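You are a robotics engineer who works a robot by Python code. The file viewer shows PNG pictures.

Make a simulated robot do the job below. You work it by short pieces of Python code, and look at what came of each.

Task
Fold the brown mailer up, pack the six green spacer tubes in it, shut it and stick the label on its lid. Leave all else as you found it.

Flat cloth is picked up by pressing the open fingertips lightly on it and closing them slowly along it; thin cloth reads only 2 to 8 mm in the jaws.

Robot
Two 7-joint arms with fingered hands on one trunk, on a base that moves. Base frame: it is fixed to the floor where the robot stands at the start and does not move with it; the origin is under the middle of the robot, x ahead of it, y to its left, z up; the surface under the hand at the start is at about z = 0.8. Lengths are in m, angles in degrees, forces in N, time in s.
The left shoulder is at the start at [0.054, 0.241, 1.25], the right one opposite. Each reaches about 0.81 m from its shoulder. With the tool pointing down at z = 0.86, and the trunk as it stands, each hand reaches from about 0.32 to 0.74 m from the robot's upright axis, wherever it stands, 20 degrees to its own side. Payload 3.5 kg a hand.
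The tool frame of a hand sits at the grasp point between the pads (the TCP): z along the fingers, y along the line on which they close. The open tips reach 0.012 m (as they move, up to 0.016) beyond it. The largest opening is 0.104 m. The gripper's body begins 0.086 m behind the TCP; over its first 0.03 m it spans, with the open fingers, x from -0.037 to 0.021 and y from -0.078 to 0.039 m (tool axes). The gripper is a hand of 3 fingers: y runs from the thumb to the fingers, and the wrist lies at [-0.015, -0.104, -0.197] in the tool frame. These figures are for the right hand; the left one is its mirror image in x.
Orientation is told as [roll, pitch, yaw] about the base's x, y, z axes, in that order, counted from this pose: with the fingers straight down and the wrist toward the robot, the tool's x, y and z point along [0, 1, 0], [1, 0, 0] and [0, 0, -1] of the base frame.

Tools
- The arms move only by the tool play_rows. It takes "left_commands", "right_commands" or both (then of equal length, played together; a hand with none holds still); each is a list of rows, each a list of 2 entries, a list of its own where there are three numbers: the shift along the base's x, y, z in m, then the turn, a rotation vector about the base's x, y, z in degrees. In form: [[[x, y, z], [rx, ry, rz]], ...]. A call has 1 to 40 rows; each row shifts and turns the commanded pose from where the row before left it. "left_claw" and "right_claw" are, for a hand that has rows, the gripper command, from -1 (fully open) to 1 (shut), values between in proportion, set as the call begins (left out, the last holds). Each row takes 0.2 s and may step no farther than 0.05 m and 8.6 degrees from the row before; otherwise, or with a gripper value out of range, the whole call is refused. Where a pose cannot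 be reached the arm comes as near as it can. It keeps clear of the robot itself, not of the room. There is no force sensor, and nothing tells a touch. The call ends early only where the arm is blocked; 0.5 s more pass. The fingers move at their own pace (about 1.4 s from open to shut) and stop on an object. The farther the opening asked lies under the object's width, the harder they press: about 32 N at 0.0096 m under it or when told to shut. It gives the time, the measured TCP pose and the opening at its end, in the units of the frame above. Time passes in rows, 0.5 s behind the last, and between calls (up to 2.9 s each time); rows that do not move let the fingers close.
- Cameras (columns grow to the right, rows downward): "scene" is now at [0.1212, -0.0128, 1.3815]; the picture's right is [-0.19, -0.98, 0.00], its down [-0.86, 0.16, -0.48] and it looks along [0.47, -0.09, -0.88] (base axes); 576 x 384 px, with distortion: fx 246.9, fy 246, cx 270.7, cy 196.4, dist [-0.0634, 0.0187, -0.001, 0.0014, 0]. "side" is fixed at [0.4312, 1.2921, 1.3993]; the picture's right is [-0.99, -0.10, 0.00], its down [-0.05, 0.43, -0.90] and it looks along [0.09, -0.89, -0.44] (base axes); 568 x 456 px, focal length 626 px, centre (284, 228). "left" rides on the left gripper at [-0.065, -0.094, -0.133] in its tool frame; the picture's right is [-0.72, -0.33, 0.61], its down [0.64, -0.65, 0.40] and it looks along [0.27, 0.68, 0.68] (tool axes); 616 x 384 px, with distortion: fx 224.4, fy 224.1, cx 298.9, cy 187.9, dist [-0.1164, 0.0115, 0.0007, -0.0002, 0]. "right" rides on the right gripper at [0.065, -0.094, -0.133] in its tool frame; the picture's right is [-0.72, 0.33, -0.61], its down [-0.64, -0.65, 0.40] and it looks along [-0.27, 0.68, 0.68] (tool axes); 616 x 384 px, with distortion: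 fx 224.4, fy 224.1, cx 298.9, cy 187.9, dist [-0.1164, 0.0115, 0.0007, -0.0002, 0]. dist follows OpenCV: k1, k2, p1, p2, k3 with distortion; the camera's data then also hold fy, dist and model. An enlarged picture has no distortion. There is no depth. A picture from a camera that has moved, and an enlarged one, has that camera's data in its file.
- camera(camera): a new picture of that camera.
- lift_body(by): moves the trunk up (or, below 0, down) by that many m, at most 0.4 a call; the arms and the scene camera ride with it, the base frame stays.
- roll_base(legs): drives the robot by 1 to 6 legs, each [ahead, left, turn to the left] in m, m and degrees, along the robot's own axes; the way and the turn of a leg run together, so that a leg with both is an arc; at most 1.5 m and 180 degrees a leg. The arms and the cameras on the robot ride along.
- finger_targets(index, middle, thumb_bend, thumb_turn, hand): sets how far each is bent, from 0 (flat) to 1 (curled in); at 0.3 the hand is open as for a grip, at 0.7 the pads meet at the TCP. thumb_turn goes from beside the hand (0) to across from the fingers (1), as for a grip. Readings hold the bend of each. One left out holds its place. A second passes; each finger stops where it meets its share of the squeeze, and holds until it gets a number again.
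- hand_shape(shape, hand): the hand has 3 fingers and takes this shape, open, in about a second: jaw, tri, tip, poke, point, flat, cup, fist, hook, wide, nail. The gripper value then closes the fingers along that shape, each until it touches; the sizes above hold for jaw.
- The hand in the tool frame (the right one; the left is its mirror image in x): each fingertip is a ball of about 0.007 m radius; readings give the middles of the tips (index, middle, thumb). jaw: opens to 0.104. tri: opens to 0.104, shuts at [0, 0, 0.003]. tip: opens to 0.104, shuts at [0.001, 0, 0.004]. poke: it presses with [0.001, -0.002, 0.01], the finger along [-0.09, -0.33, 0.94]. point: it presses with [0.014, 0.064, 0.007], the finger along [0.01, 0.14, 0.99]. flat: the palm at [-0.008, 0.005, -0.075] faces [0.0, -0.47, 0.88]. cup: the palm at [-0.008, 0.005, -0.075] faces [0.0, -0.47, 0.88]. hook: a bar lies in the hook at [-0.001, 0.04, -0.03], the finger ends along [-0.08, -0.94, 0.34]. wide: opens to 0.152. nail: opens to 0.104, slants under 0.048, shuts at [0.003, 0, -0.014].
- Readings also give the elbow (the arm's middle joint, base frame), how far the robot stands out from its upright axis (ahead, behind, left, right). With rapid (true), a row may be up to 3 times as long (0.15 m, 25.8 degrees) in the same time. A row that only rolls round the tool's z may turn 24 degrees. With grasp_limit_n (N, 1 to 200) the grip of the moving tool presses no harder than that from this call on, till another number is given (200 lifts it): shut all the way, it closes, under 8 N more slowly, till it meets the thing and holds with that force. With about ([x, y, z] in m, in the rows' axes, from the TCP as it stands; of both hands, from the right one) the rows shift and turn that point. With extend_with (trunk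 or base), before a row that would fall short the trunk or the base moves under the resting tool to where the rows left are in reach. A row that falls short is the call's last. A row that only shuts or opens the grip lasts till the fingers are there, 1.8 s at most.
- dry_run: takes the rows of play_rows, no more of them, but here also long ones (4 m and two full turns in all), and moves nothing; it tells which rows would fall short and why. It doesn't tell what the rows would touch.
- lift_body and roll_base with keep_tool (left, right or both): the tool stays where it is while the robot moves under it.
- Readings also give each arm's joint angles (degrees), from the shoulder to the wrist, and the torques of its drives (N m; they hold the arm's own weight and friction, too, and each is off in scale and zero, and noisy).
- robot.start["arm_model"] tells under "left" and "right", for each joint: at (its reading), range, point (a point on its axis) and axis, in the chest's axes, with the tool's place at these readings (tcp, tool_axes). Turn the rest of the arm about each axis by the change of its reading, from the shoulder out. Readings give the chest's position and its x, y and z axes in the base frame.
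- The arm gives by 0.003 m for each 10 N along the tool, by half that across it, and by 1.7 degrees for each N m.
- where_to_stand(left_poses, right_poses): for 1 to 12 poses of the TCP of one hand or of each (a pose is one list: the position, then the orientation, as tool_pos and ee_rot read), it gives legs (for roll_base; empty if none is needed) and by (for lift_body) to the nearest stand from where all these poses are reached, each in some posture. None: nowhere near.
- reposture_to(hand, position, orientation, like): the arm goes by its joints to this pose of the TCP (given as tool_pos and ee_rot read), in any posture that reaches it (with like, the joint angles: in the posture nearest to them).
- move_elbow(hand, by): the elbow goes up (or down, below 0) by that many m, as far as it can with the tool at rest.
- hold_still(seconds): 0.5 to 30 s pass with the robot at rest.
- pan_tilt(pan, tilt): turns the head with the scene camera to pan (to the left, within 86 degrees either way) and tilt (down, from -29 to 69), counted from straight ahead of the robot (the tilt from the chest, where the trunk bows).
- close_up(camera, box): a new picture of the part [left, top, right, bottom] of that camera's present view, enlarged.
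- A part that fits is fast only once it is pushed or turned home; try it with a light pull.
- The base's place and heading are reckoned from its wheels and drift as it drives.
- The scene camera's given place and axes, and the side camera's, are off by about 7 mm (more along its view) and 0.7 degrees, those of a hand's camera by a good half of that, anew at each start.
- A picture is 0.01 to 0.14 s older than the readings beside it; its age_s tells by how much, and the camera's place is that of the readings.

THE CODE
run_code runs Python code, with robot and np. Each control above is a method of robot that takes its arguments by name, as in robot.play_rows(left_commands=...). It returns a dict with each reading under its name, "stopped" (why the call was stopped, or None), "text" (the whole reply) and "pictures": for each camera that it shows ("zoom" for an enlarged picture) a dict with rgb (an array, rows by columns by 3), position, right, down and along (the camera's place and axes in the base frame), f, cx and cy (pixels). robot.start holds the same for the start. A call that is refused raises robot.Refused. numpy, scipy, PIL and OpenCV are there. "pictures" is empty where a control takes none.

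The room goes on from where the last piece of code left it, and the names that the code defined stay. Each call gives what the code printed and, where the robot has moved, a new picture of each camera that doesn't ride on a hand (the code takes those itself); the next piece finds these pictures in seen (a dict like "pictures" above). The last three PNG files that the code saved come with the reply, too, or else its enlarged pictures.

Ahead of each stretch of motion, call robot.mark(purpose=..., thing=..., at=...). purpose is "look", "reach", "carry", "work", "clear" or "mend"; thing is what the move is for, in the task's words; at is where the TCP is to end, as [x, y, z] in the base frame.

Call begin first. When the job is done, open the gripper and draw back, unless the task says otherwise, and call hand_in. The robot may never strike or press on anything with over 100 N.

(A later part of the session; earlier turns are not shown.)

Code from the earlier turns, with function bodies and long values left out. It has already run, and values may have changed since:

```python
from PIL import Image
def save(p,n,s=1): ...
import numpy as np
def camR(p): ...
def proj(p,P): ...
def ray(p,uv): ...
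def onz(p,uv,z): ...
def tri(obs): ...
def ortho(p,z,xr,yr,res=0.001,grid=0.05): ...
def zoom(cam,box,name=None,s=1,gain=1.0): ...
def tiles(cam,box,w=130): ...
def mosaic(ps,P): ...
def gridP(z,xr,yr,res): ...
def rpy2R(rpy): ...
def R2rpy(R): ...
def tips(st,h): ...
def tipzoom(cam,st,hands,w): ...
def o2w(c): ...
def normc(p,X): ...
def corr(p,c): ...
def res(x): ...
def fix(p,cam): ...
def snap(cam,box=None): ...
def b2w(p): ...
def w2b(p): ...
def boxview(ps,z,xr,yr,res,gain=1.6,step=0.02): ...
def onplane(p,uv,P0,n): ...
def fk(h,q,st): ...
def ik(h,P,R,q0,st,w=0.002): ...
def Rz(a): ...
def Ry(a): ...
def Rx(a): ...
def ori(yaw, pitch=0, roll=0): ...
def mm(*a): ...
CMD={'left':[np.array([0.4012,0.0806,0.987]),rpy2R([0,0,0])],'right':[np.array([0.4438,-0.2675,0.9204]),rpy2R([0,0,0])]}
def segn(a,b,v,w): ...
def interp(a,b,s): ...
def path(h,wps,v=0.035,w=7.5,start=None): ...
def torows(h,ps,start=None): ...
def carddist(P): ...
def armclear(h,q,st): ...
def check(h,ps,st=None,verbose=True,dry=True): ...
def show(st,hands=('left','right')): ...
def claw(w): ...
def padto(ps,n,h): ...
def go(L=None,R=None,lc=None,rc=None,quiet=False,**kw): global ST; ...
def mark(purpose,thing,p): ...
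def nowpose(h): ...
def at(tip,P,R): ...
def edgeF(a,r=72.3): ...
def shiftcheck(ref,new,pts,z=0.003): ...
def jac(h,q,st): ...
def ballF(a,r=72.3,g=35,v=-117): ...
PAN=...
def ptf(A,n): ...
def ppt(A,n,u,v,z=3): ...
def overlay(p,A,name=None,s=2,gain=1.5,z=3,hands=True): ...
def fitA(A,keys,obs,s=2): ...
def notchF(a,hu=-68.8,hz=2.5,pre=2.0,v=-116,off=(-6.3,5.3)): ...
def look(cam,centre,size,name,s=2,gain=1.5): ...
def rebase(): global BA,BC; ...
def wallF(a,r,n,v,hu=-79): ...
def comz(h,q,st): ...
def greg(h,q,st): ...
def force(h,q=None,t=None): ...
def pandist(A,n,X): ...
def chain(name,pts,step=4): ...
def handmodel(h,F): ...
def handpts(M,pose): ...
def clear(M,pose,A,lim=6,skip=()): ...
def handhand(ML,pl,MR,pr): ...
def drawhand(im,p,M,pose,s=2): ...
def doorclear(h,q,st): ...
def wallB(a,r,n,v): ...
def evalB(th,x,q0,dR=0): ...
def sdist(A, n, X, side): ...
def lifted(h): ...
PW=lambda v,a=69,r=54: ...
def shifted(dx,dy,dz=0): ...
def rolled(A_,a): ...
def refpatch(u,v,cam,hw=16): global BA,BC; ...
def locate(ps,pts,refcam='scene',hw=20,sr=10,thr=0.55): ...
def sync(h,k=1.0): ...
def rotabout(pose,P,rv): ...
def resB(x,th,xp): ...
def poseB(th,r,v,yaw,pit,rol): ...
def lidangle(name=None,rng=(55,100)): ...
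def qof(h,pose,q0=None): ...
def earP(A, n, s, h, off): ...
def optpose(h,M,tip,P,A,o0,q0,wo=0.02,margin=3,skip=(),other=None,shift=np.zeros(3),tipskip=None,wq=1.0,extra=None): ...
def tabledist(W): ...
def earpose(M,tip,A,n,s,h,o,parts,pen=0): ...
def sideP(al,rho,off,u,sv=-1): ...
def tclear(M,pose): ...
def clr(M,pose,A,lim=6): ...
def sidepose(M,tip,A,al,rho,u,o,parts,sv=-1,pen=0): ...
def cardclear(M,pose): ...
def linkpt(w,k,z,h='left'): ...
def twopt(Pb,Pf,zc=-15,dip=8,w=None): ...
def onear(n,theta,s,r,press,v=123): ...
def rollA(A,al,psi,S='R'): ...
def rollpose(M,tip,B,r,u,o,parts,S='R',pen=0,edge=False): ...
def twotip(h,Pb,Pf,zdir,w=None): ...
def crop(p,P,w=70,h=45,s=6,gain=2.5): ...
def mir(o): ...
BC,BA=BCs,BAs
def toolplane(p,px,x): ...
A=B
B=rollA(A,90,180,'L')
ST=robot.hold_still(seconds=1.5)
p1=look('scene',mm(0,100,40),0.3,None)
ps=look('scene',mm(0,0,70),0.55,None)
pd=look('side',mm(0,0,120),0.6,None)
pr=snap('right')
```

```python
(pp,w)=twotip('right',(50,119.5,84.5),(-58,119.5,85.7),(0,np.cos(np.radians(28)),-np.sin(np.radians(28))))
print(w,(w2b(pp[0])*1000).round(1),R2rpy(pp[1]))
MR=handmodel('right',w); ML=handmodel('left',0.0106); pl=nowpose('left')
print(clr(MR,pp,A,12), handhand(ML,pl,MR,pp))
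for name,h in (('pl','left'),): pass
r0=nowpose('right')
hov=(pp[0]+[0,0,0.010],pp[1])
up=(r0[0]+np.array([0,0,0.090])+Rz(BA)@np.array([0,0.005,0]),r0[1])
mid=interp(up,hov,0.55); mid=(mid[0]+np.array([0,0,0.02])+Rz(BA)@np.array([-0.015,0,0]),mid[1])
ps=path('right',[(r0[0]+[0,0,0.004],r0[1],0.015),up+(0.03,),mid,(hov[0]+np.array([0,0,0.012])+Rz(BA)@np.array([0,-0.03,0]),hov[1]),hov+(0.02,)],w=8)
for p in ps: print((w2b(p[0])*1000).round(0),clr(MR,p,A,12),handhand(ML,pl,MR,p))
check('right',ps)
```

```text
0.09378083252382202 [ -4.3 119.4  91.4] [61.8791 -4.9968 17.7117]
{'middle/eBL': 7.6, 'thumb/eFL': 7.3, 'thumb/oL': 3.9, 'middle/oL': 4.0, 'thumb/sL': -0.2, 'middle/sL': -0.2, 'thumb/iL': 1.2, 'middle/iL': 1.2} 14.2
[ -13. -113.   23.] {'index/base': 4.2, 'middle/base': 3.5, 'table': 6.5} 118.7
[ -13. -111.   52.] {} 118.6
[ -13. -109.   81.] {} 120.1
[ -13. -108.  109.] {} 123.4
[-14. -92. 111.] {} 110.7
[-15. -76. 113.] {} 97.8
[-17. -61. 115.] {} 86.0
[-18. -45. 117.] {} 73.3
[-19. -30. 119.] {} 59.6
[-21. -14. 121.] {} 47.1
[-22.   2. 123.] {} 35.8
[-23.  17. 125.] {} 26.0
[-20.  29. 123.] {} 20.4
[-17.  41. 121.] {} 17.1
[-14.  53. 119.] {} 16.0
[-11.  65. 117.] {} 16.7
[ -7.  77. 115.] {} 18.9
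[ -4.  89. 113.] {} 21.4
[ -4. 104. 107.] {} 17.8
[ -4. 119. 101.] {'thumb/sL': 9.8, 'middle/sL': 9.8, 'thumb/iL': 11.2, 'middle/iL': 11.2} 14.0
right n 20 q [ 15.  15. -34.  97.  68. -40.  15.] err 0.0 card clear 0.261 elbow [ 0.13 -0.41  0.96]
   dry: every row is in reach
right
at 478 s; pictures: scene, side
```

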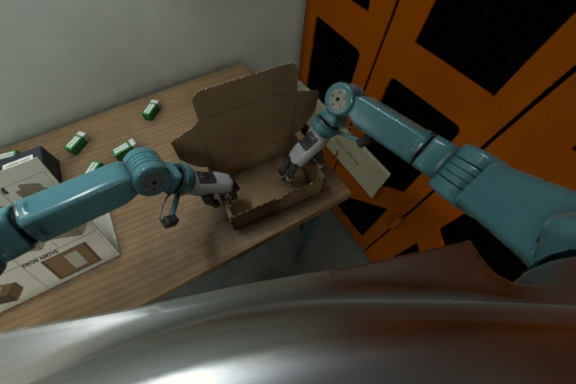

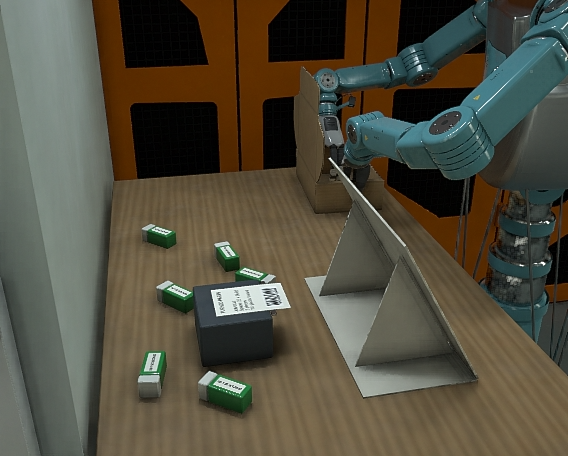

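```python
mark('reach','top of the left wall of the mailer',hov[0])
CMD['right']=[np.array(CMD['right'][0]),np.array(CMD['right'][1])]
ps=path('right',[(r0[0]+[0,0,0.004],r0[1],0.015),up+(0.03,),mid,(hov[0]+np.array([0,0,0.012])+Rz(BA)@np.array([0,-0.03,0]),hov[1]),hov+(0.02,)],w=8)
go(R=ps,rc=claw(w)); show(ST,['left'])
ps_=look('scene',mm(0,60,60),0.35,None); overlay(ps_,A,'a.png')
pr=look('right',mm(0,120,40),0.3,None); overlay(pr,A,'b.png'); 
Image.fromarray(overlay(pr,None,gain=2.5)).save('c.png')
```

```text
right tcp(box) [ -3.5 120.3 100.6] dev [ 0.8  0.9 -0.8] rotdev [-0.1 -0.  -0.1] w 0.0972 jaw [0.33, 0.33, 0.33, 0.98]
    tips(box) [[49.8, 128.5, 107.8], [52.3, 119.9, 93.9], [-58.1, 121.3, 94.4]] q [16.1, 16.3, -35.2, 97.4, 68.0, -38.8, 16.4]
left tcp(box) [ -8.9 122.5  32.5] dev [ 1.1  0.  -1.5] rotdev [-0.3  0.   0.2] w 0.0087 jaw [0.67, 0.68, 0.69, 1.0]
    tips(box) [[-15.1, 111.7, 28.6], [2.2, 109.5, 31.2], [-7.0, 130.1, 29.6]] q [54.1, 36.3, -79.2, 101.2, 63.1, -45.7, -13.3]
at 482 s; pictures: scene, side, a.png, b.png, c.png
```

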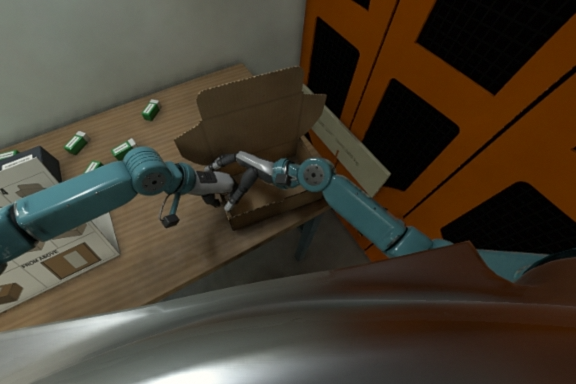

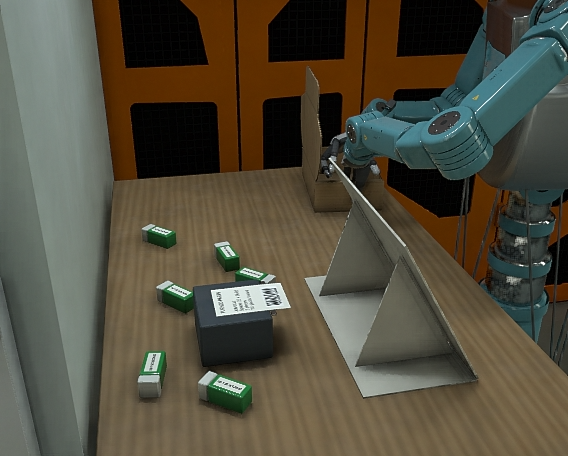

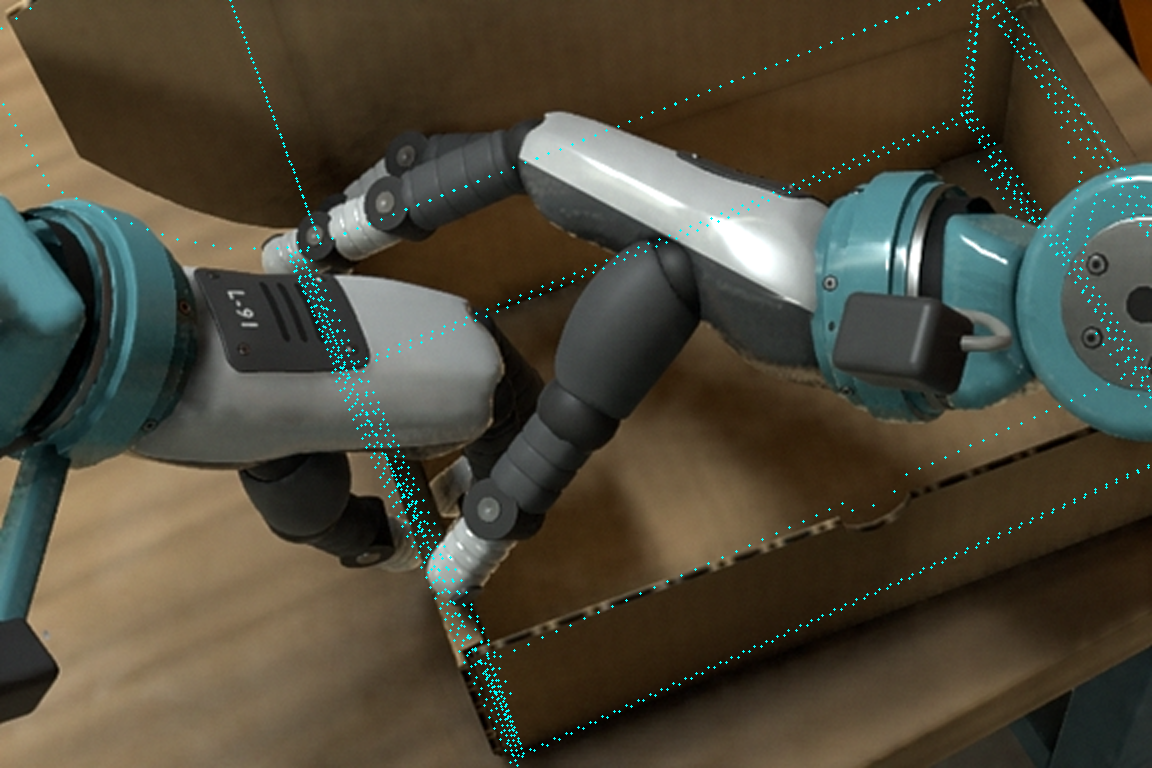

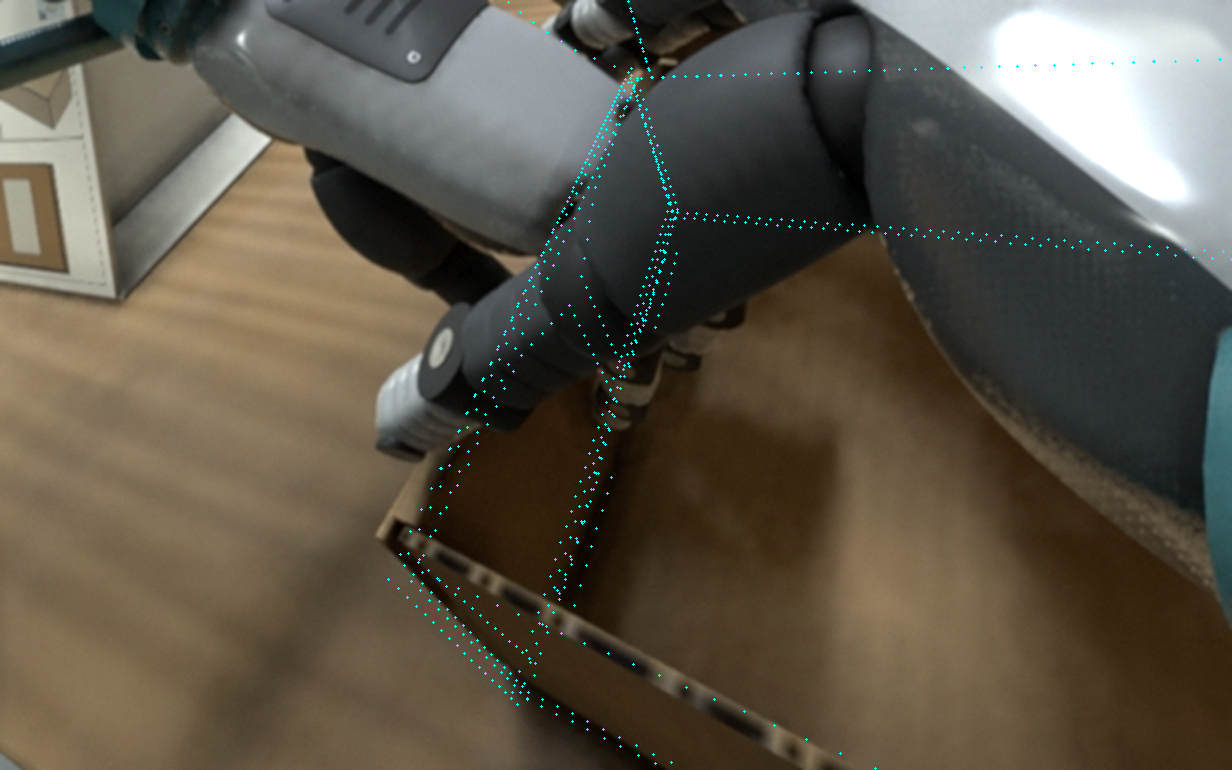

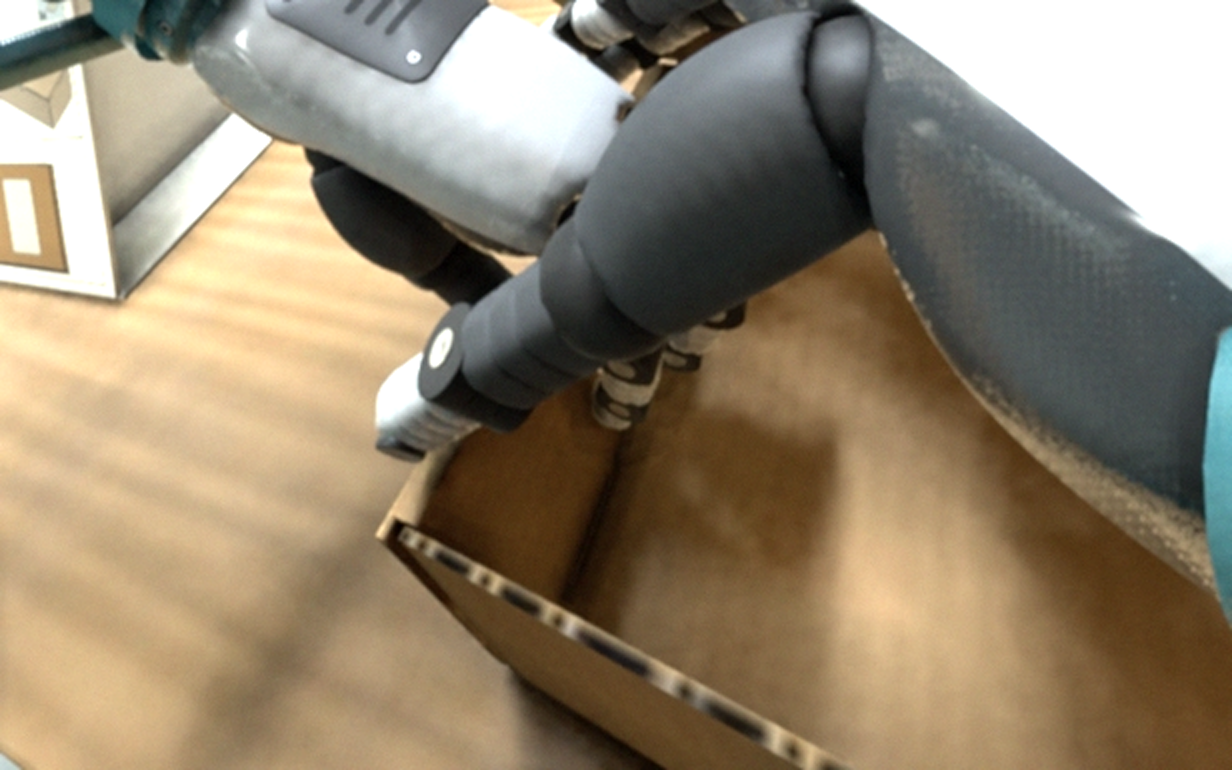

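```python
p1=look('scene',mm(20,0,120),0.62,None); overlay(p1,A,'a.png',gain=2)
p2=look('side',mm(0,0,140),0.5,None); overlay(p2,A,'b.png')
print(force('left'))
```

```text
[-0.5  0.9 -0.7]
at 482 s; pictures: a.png, b.png
```

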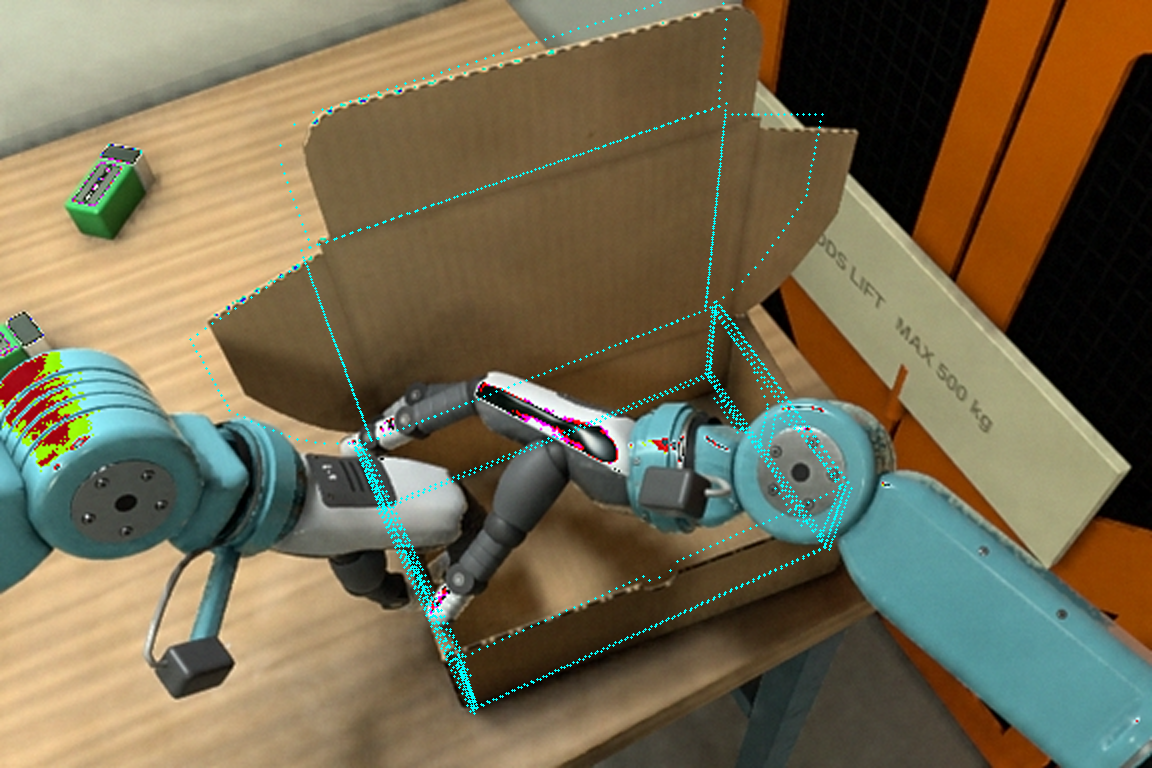

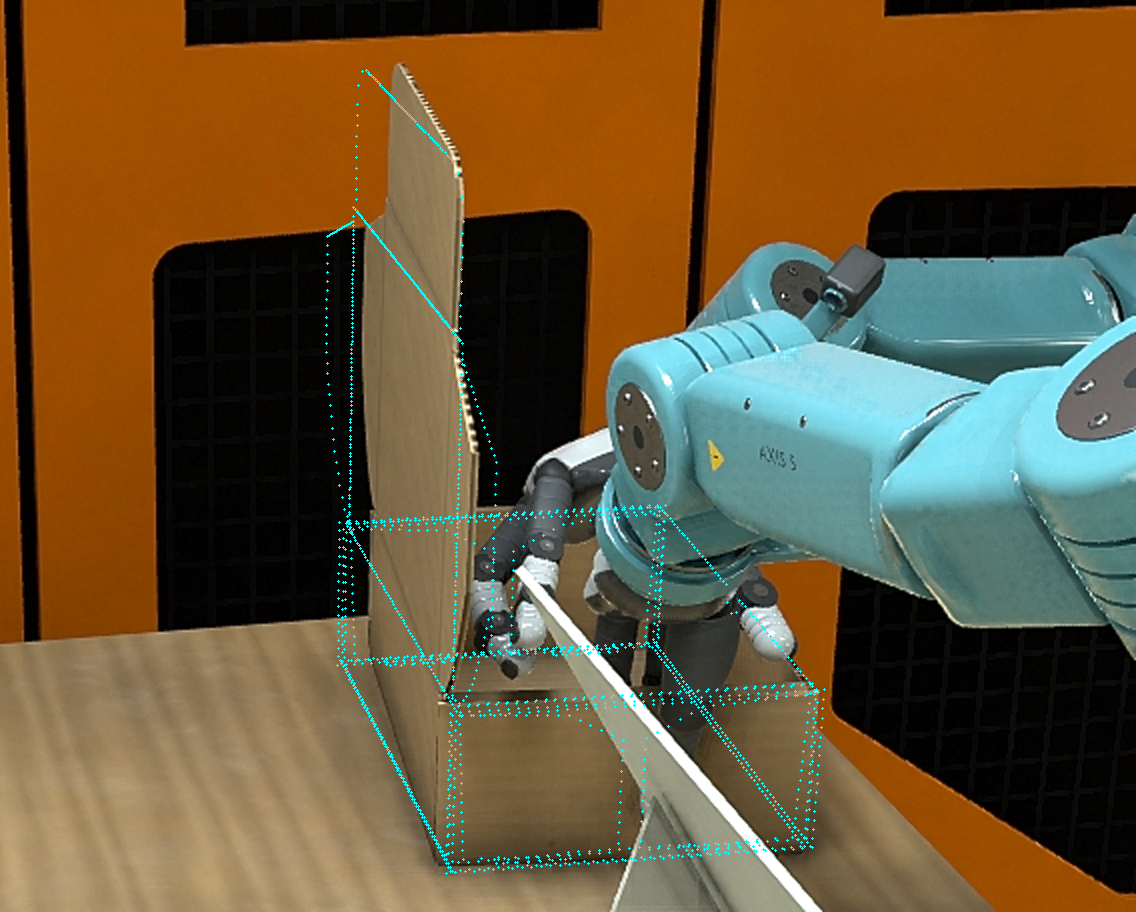

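```python
obs=[(p1,'dL',(276.5,178),(208,322)),(p1,'dR',(276.5,-178),(857,130)),(p1,'dR',(299,-114.3),(761,127)),(p1,'F',(-151.3,122.3),(455,652)),(p1,'base',(-79,125.5),(466,706)),(p1,'base',(-79,-125.5),(838,567)),
(p2,'oL',(80.5,198.3),(440,703)),(p2,'oL',(-80.5,198.3),(811,692)),(p2,'oL',(80.5,125.5),(436,862)),(p2,'oL',(-80.5,125.5),(804,848)),(p2,'dL',(276.5,178),(475,451)),(p2,'oR',(80.5,-198.3),(369,513))]
B_=fitA(A,['u','v','z','yaw','rx','ry','lid'],obs)
overlay(p1,B_,'a.png',gain=1.6); overlay(p2,B_,'b.png'); overlay(pr,B_,'c.png',gain=2.0);
```

```text
{'u': -6.0, 'v': -4.4, 'z': -0.0, 'yaw': -4.4, 'rx': 0.2, 'ry': -0.2, 'lid': 0.5} res [0.7 1.2 1.2 1.7 0.2 1.7 1.3 2.5 1.4 0.4 0.3 0.9]
at 482 s; pictures: a.png, b.png, c.png
```

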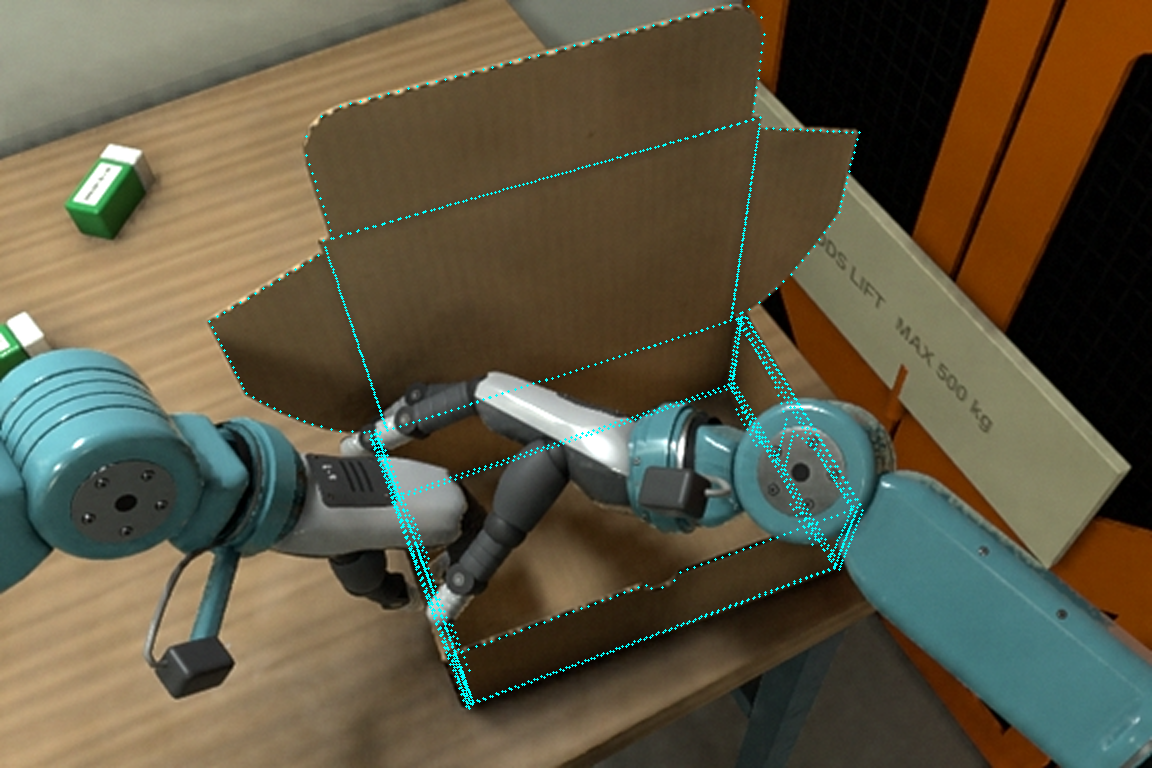

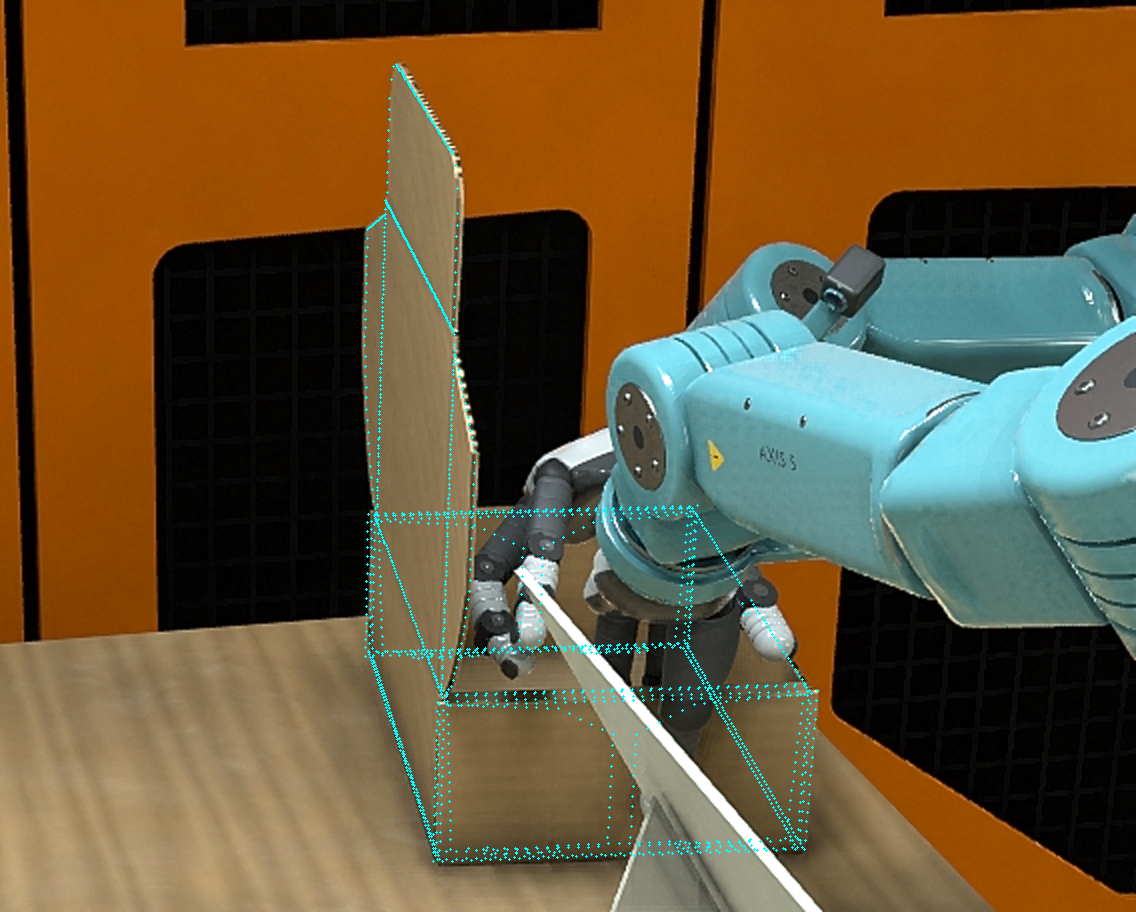

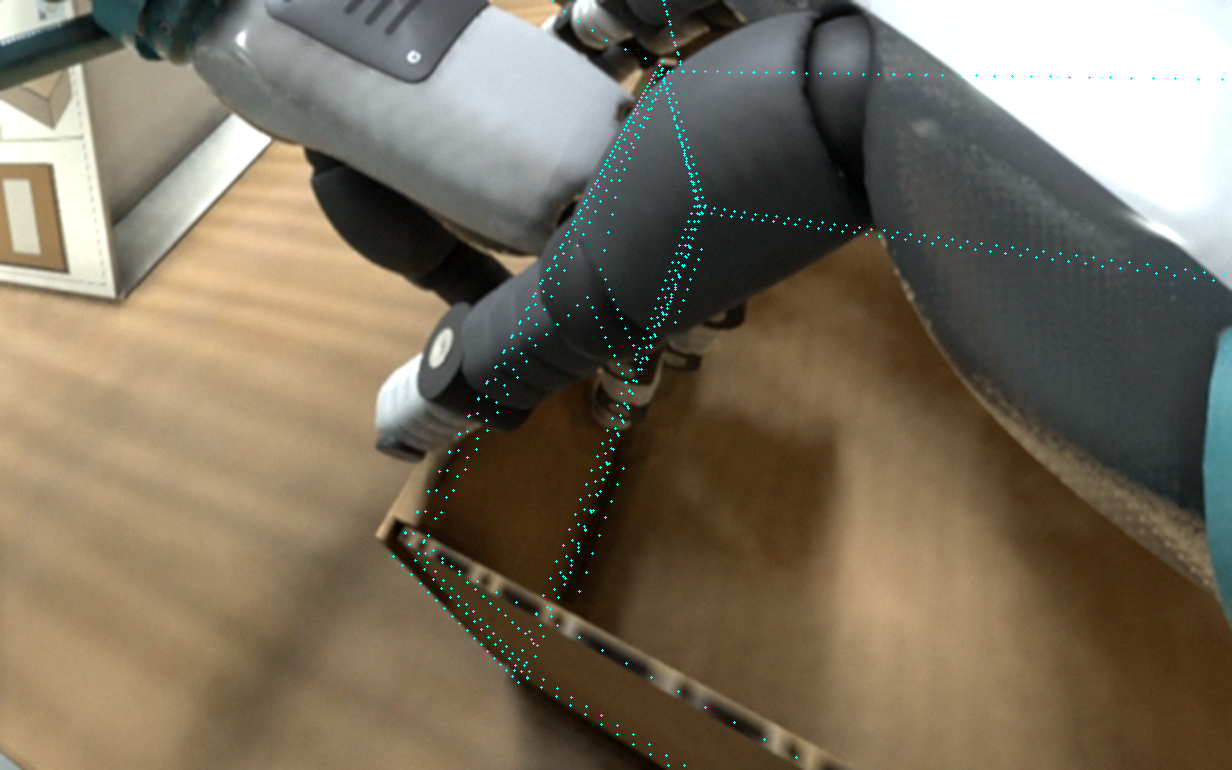

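```python
A.update({k:B_[k] for k in ('u','v','yaw')}); rebase()
for px in [(378,537),(395,517),(418,527),(428,455),(447,462)]:
    print(px,[(w2b(onz(pr,(np.array(px)+.5)/2-.5,z))*1000).round(1).tolist() for z in (0.876,0.879)])
show(ST)
q=look('right',mm(-60,120,60),0.12,'a.png',gain=2.2)
pl_=snap('left'); overlay(pl_,A,'b.png',gain=2.0)
q2=look('scene',mm(-60,120,60),0.12,None); overlay(q2,A,'c.png',gain=2.0);
```

```text
box at [ 0.4461 -0.1751] 11.450000000000001
(378, 537) [[-79.5, 127.9, 76.0], [-80.0, 125.7, 79.0]]
(395, 517) [[-75.3, 126.7, 76.0], [-75.8, 124.5, 79.0]]
(418, 527) [[-75.0, 120.6, 76.0], [-75.5, 118.5, 79.0]]
(428, 455) [[-62.8, 127.1, 76.0], [-63.6, 124.9, 79.0]]
(447, 462) [[-62.6, 121.9, 76.0], [-63.4, 119.8, 79.0]]
left tcp(box) [-12.6 126.3  32.5] dev [ 1.1  0.1 -1.5] rotdev [-0.3  0.   0.2] w 0.0087 jaw [0.67, 0.68, 0.69, 1.0]
    tips(box) [[-17.9, 115.0, 28.6], [-0.6, 114.2, 31.2], [-11.4, 134.1, 29.6]] q [54.1, 36.3, -79.2, 101.2, 63.1, -45.7, -13.3]
right tcp(box) [ -7.1 124.5 100.6] dev [ 0.7  0.9 -0.8] rotdev [-0.1 -0.  -0.1] w 0.0972 jaw [0.33, 0.33, 0.33, 0.98]
    tips(box) [[45.5, 136.8, 107.8], [48.6, 128.4, 93.9], [-61.6, 121.3, 94.4]] q [16.1, 16.3, -35.2, 97.4, 68.0, -38.8, 16.4]
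at 482 s; pictures: a.png, b.png, c.png
```

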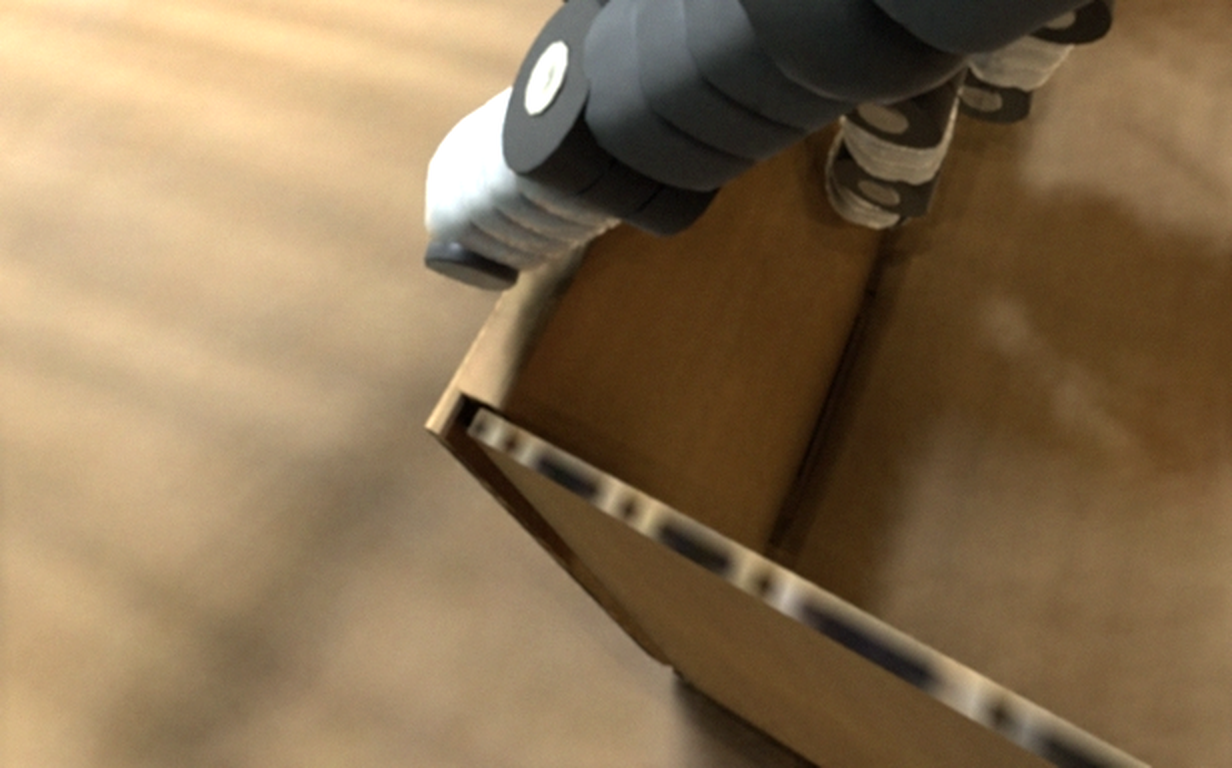

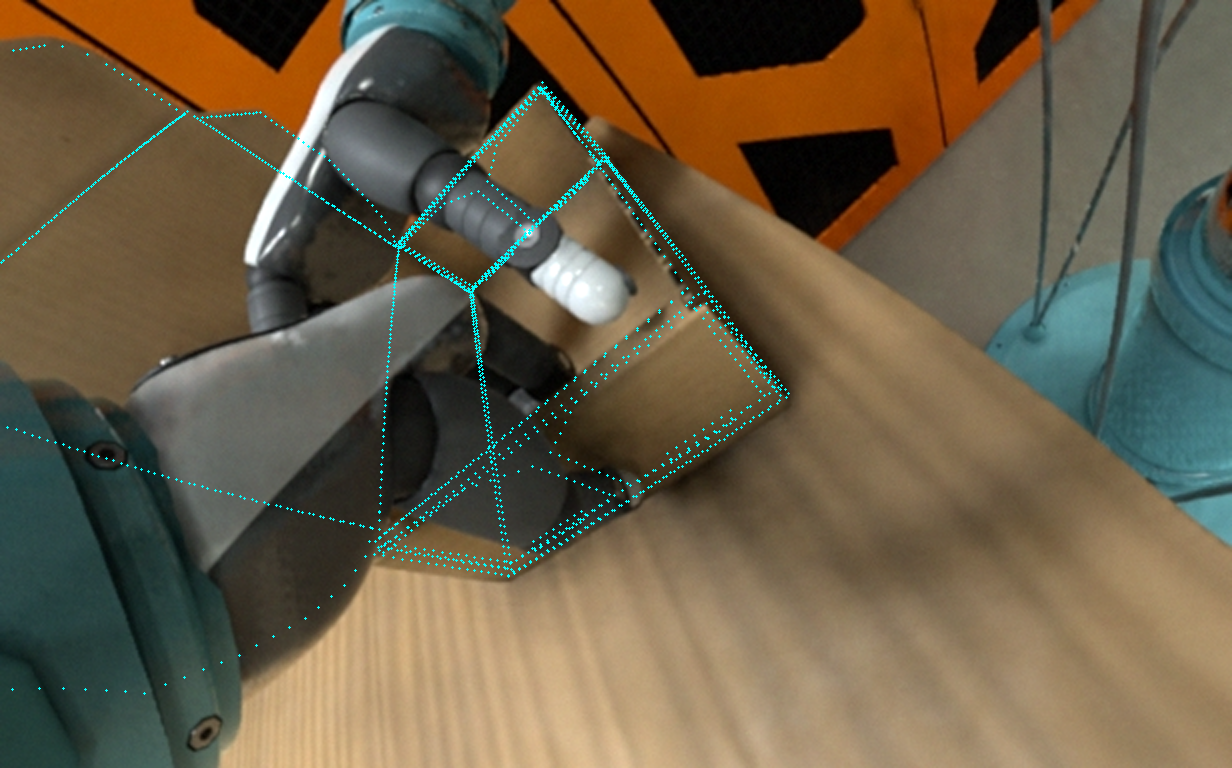

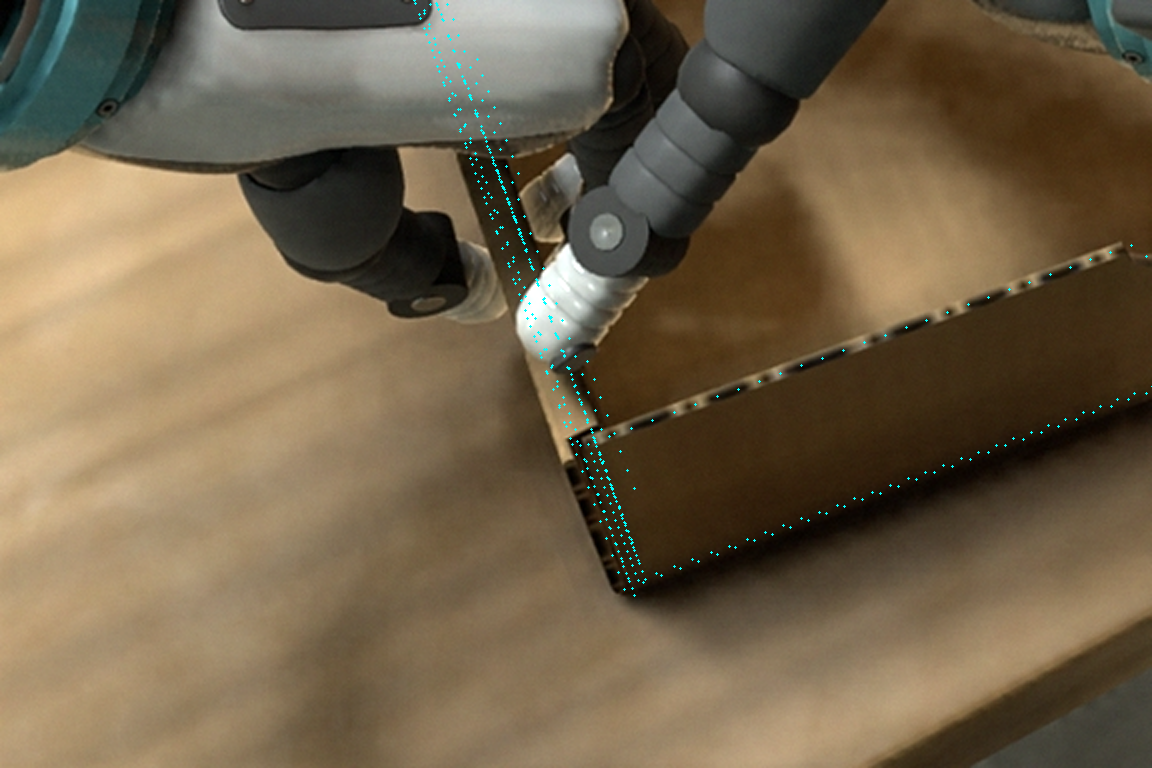

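```python
(pp,w)=twotip('right',(50,120,84.5),(-58,120,85.7),(0,np.cos(np.radians(28)),-np.sin(np.radians(28))),w=0.096)
Rb=Rz(BA)
def off(p,u=0,v=0,z=0): return (p[0]+Rz(BA)@np.array([u,v,z])/1000,p[1])
print(handhand(handmodel('left',0.009),nowpose('left'),handmodel('right',0.096),pp))
mark('work','top of the left wall of the mailer',pp[0])
ps=path('right',[off(pp,-0.5,-0.8,5)+(0.006,),off(pp,-0.5,-1.5,-2)+(0.004,),off(pp,-0.5,-2.5,-12)+(0.003,)],w=2.5)
go(R=ps); show(ST,['left']); print(force('right'),force('left'))
q=look('right',mm(-45,120,30),0.13,'a.png',gain=2.5)
p2=look('side',mm(0,0,100),0.4,None); overlay(p2,A,'b.png');
```

```text
14.2
right tcp(box) [ -3.  120.8  86.4] dev [2.8 3.4 7. ] rotdev [ 0.6 -0.6  0.2] w 0.0947 jaw [0.34, 0.35, 0.34, 0.96]
    tips(box) [[46.7, 129.7, 93.6], [50.8, 121.8, 83.8], [-50.7, 126.1, 84.5]] q [13.6, 15.6, -34.7, 96.3, 66.1, -34.2, 15.9]
left tcp(box) [-12.4 126.4  32.2] dev [ 1.3  0.2 -1.8] rotdev [-0.3  0.   0.2] w 0.0091 jaw [0.67, 0.68, 0.69, 1.0]
    tips(box) [[-18.2, 115.2, 28.5], [-0.4, 114.2, 30.9], [-11.8, 133.0, 30.3]] q [54.1, 36.2, -79.3, 101.1, 63.1, -45.7, -13.3]
[-2.6 -1.2 -9.5] [-1.6 -0.3 -0.2]
at 484 s; pictures: scene, side, a.png, b.png
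```

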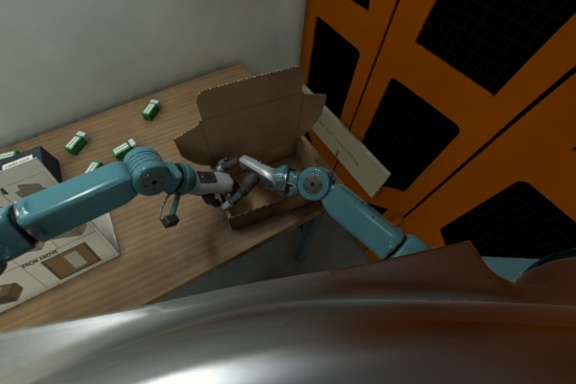

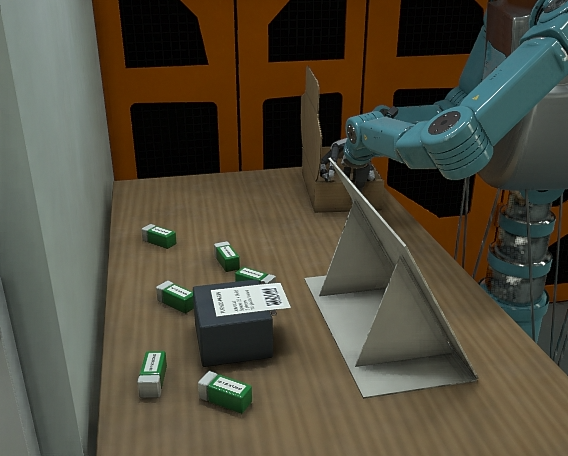

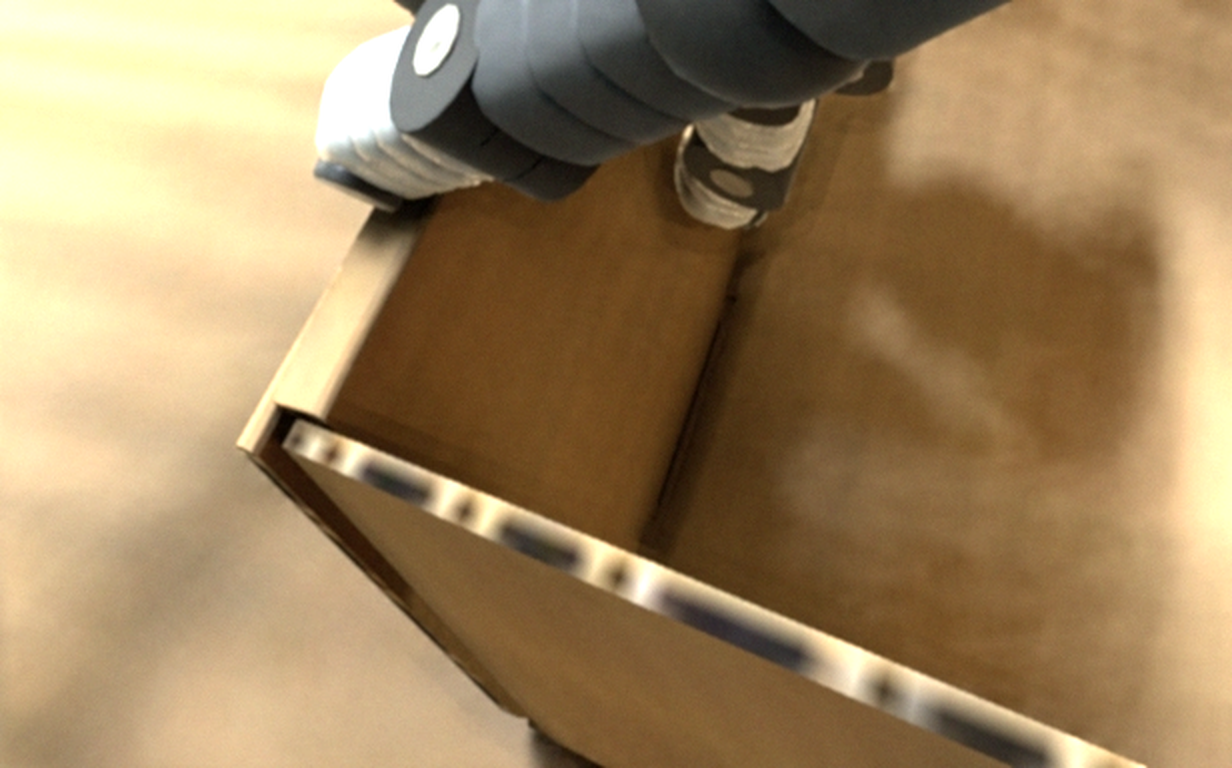

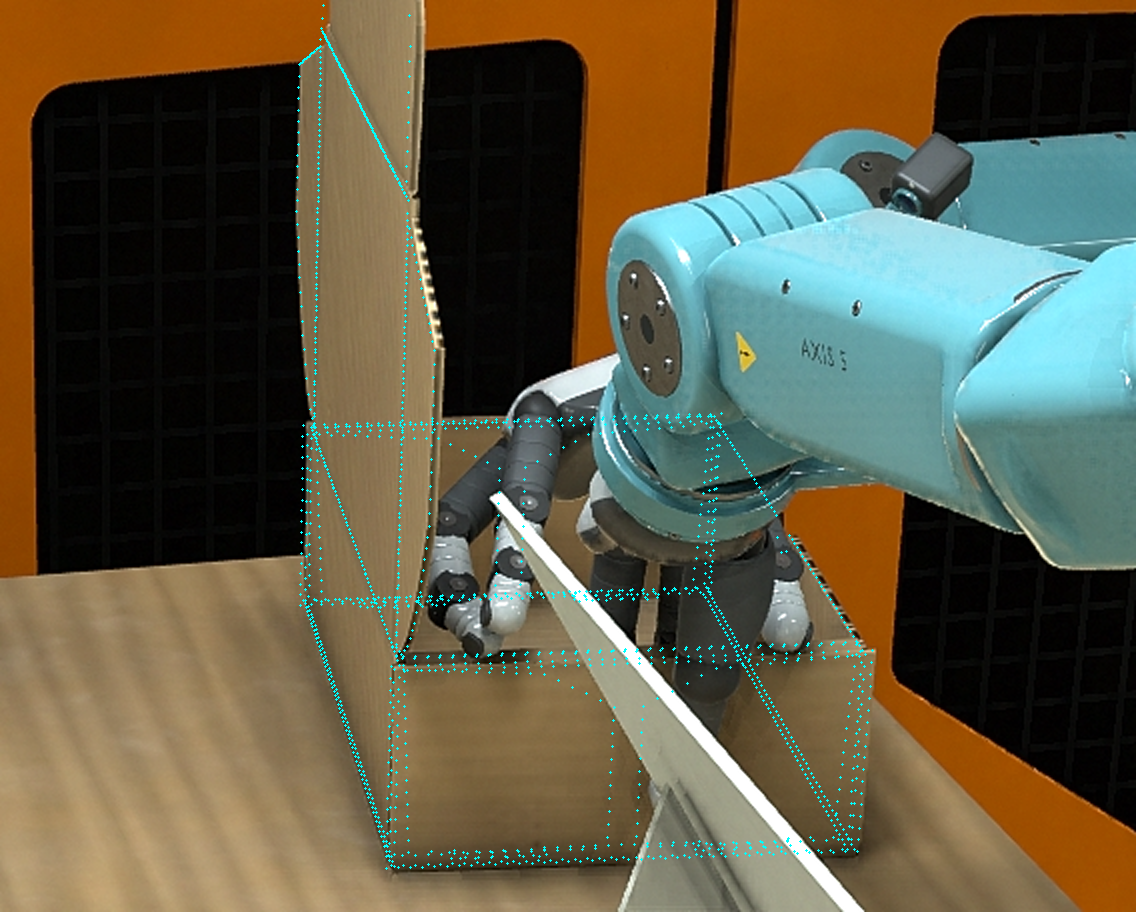

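```python
ps=path('right',[off(pp,-1,-5.5,-23)+(0.004,)],w=2.5)
go(R=ps+[ps[-1]]); show(ST,['left']); print(force('right'),force('left'))
q=look('right',mm(-45,120,10),0.09,'a.png',gain=3)
q=look('scene',mm(-40,120,20),0.12,'b.png',gain=2.5)
p2=look('side',mm(0,0,100),0.4,None); overlay(p2,A,'c.png');
```

```text
right tcp(box) [ -3.3 118.   81.5] dev [ 3.1  3.6 13.1] rotdev [ 1.1 -1.   0.1] w 0.0962 jaw [0.35, 0.34, 0.33, 0.94]
    tips(box) [[46.8, 127.3, 90.7], [49.9, 121.3, 81.4], [-51.8, 124.7, 83.0]] q [13.6, 15.8, -34.9, 94.8, 69.3, -32.9, 12.7]
left tcp(box) [-15.  125.4  31.5] dev [-1.2 -0.8 -2.5] rotdev [-0.1  0.1  0.2] w 0.0096 jaw [0.67, 0.68, 0.69, 1.0]
    tips(box) [[-19.0, 113.7, 27.5], [-1.3, 113.2, 30.6], [-13.1, 132.9, 29.9]] q [54.0, 36.2, -79.3, 101.0, 63.2, -45.6, -13.4]
[ -0.4  -2.6 -21.7] [-1.6  0.9  1.5]
at 485 s; pictures: scene, side, a.png, b.png, c.png
```

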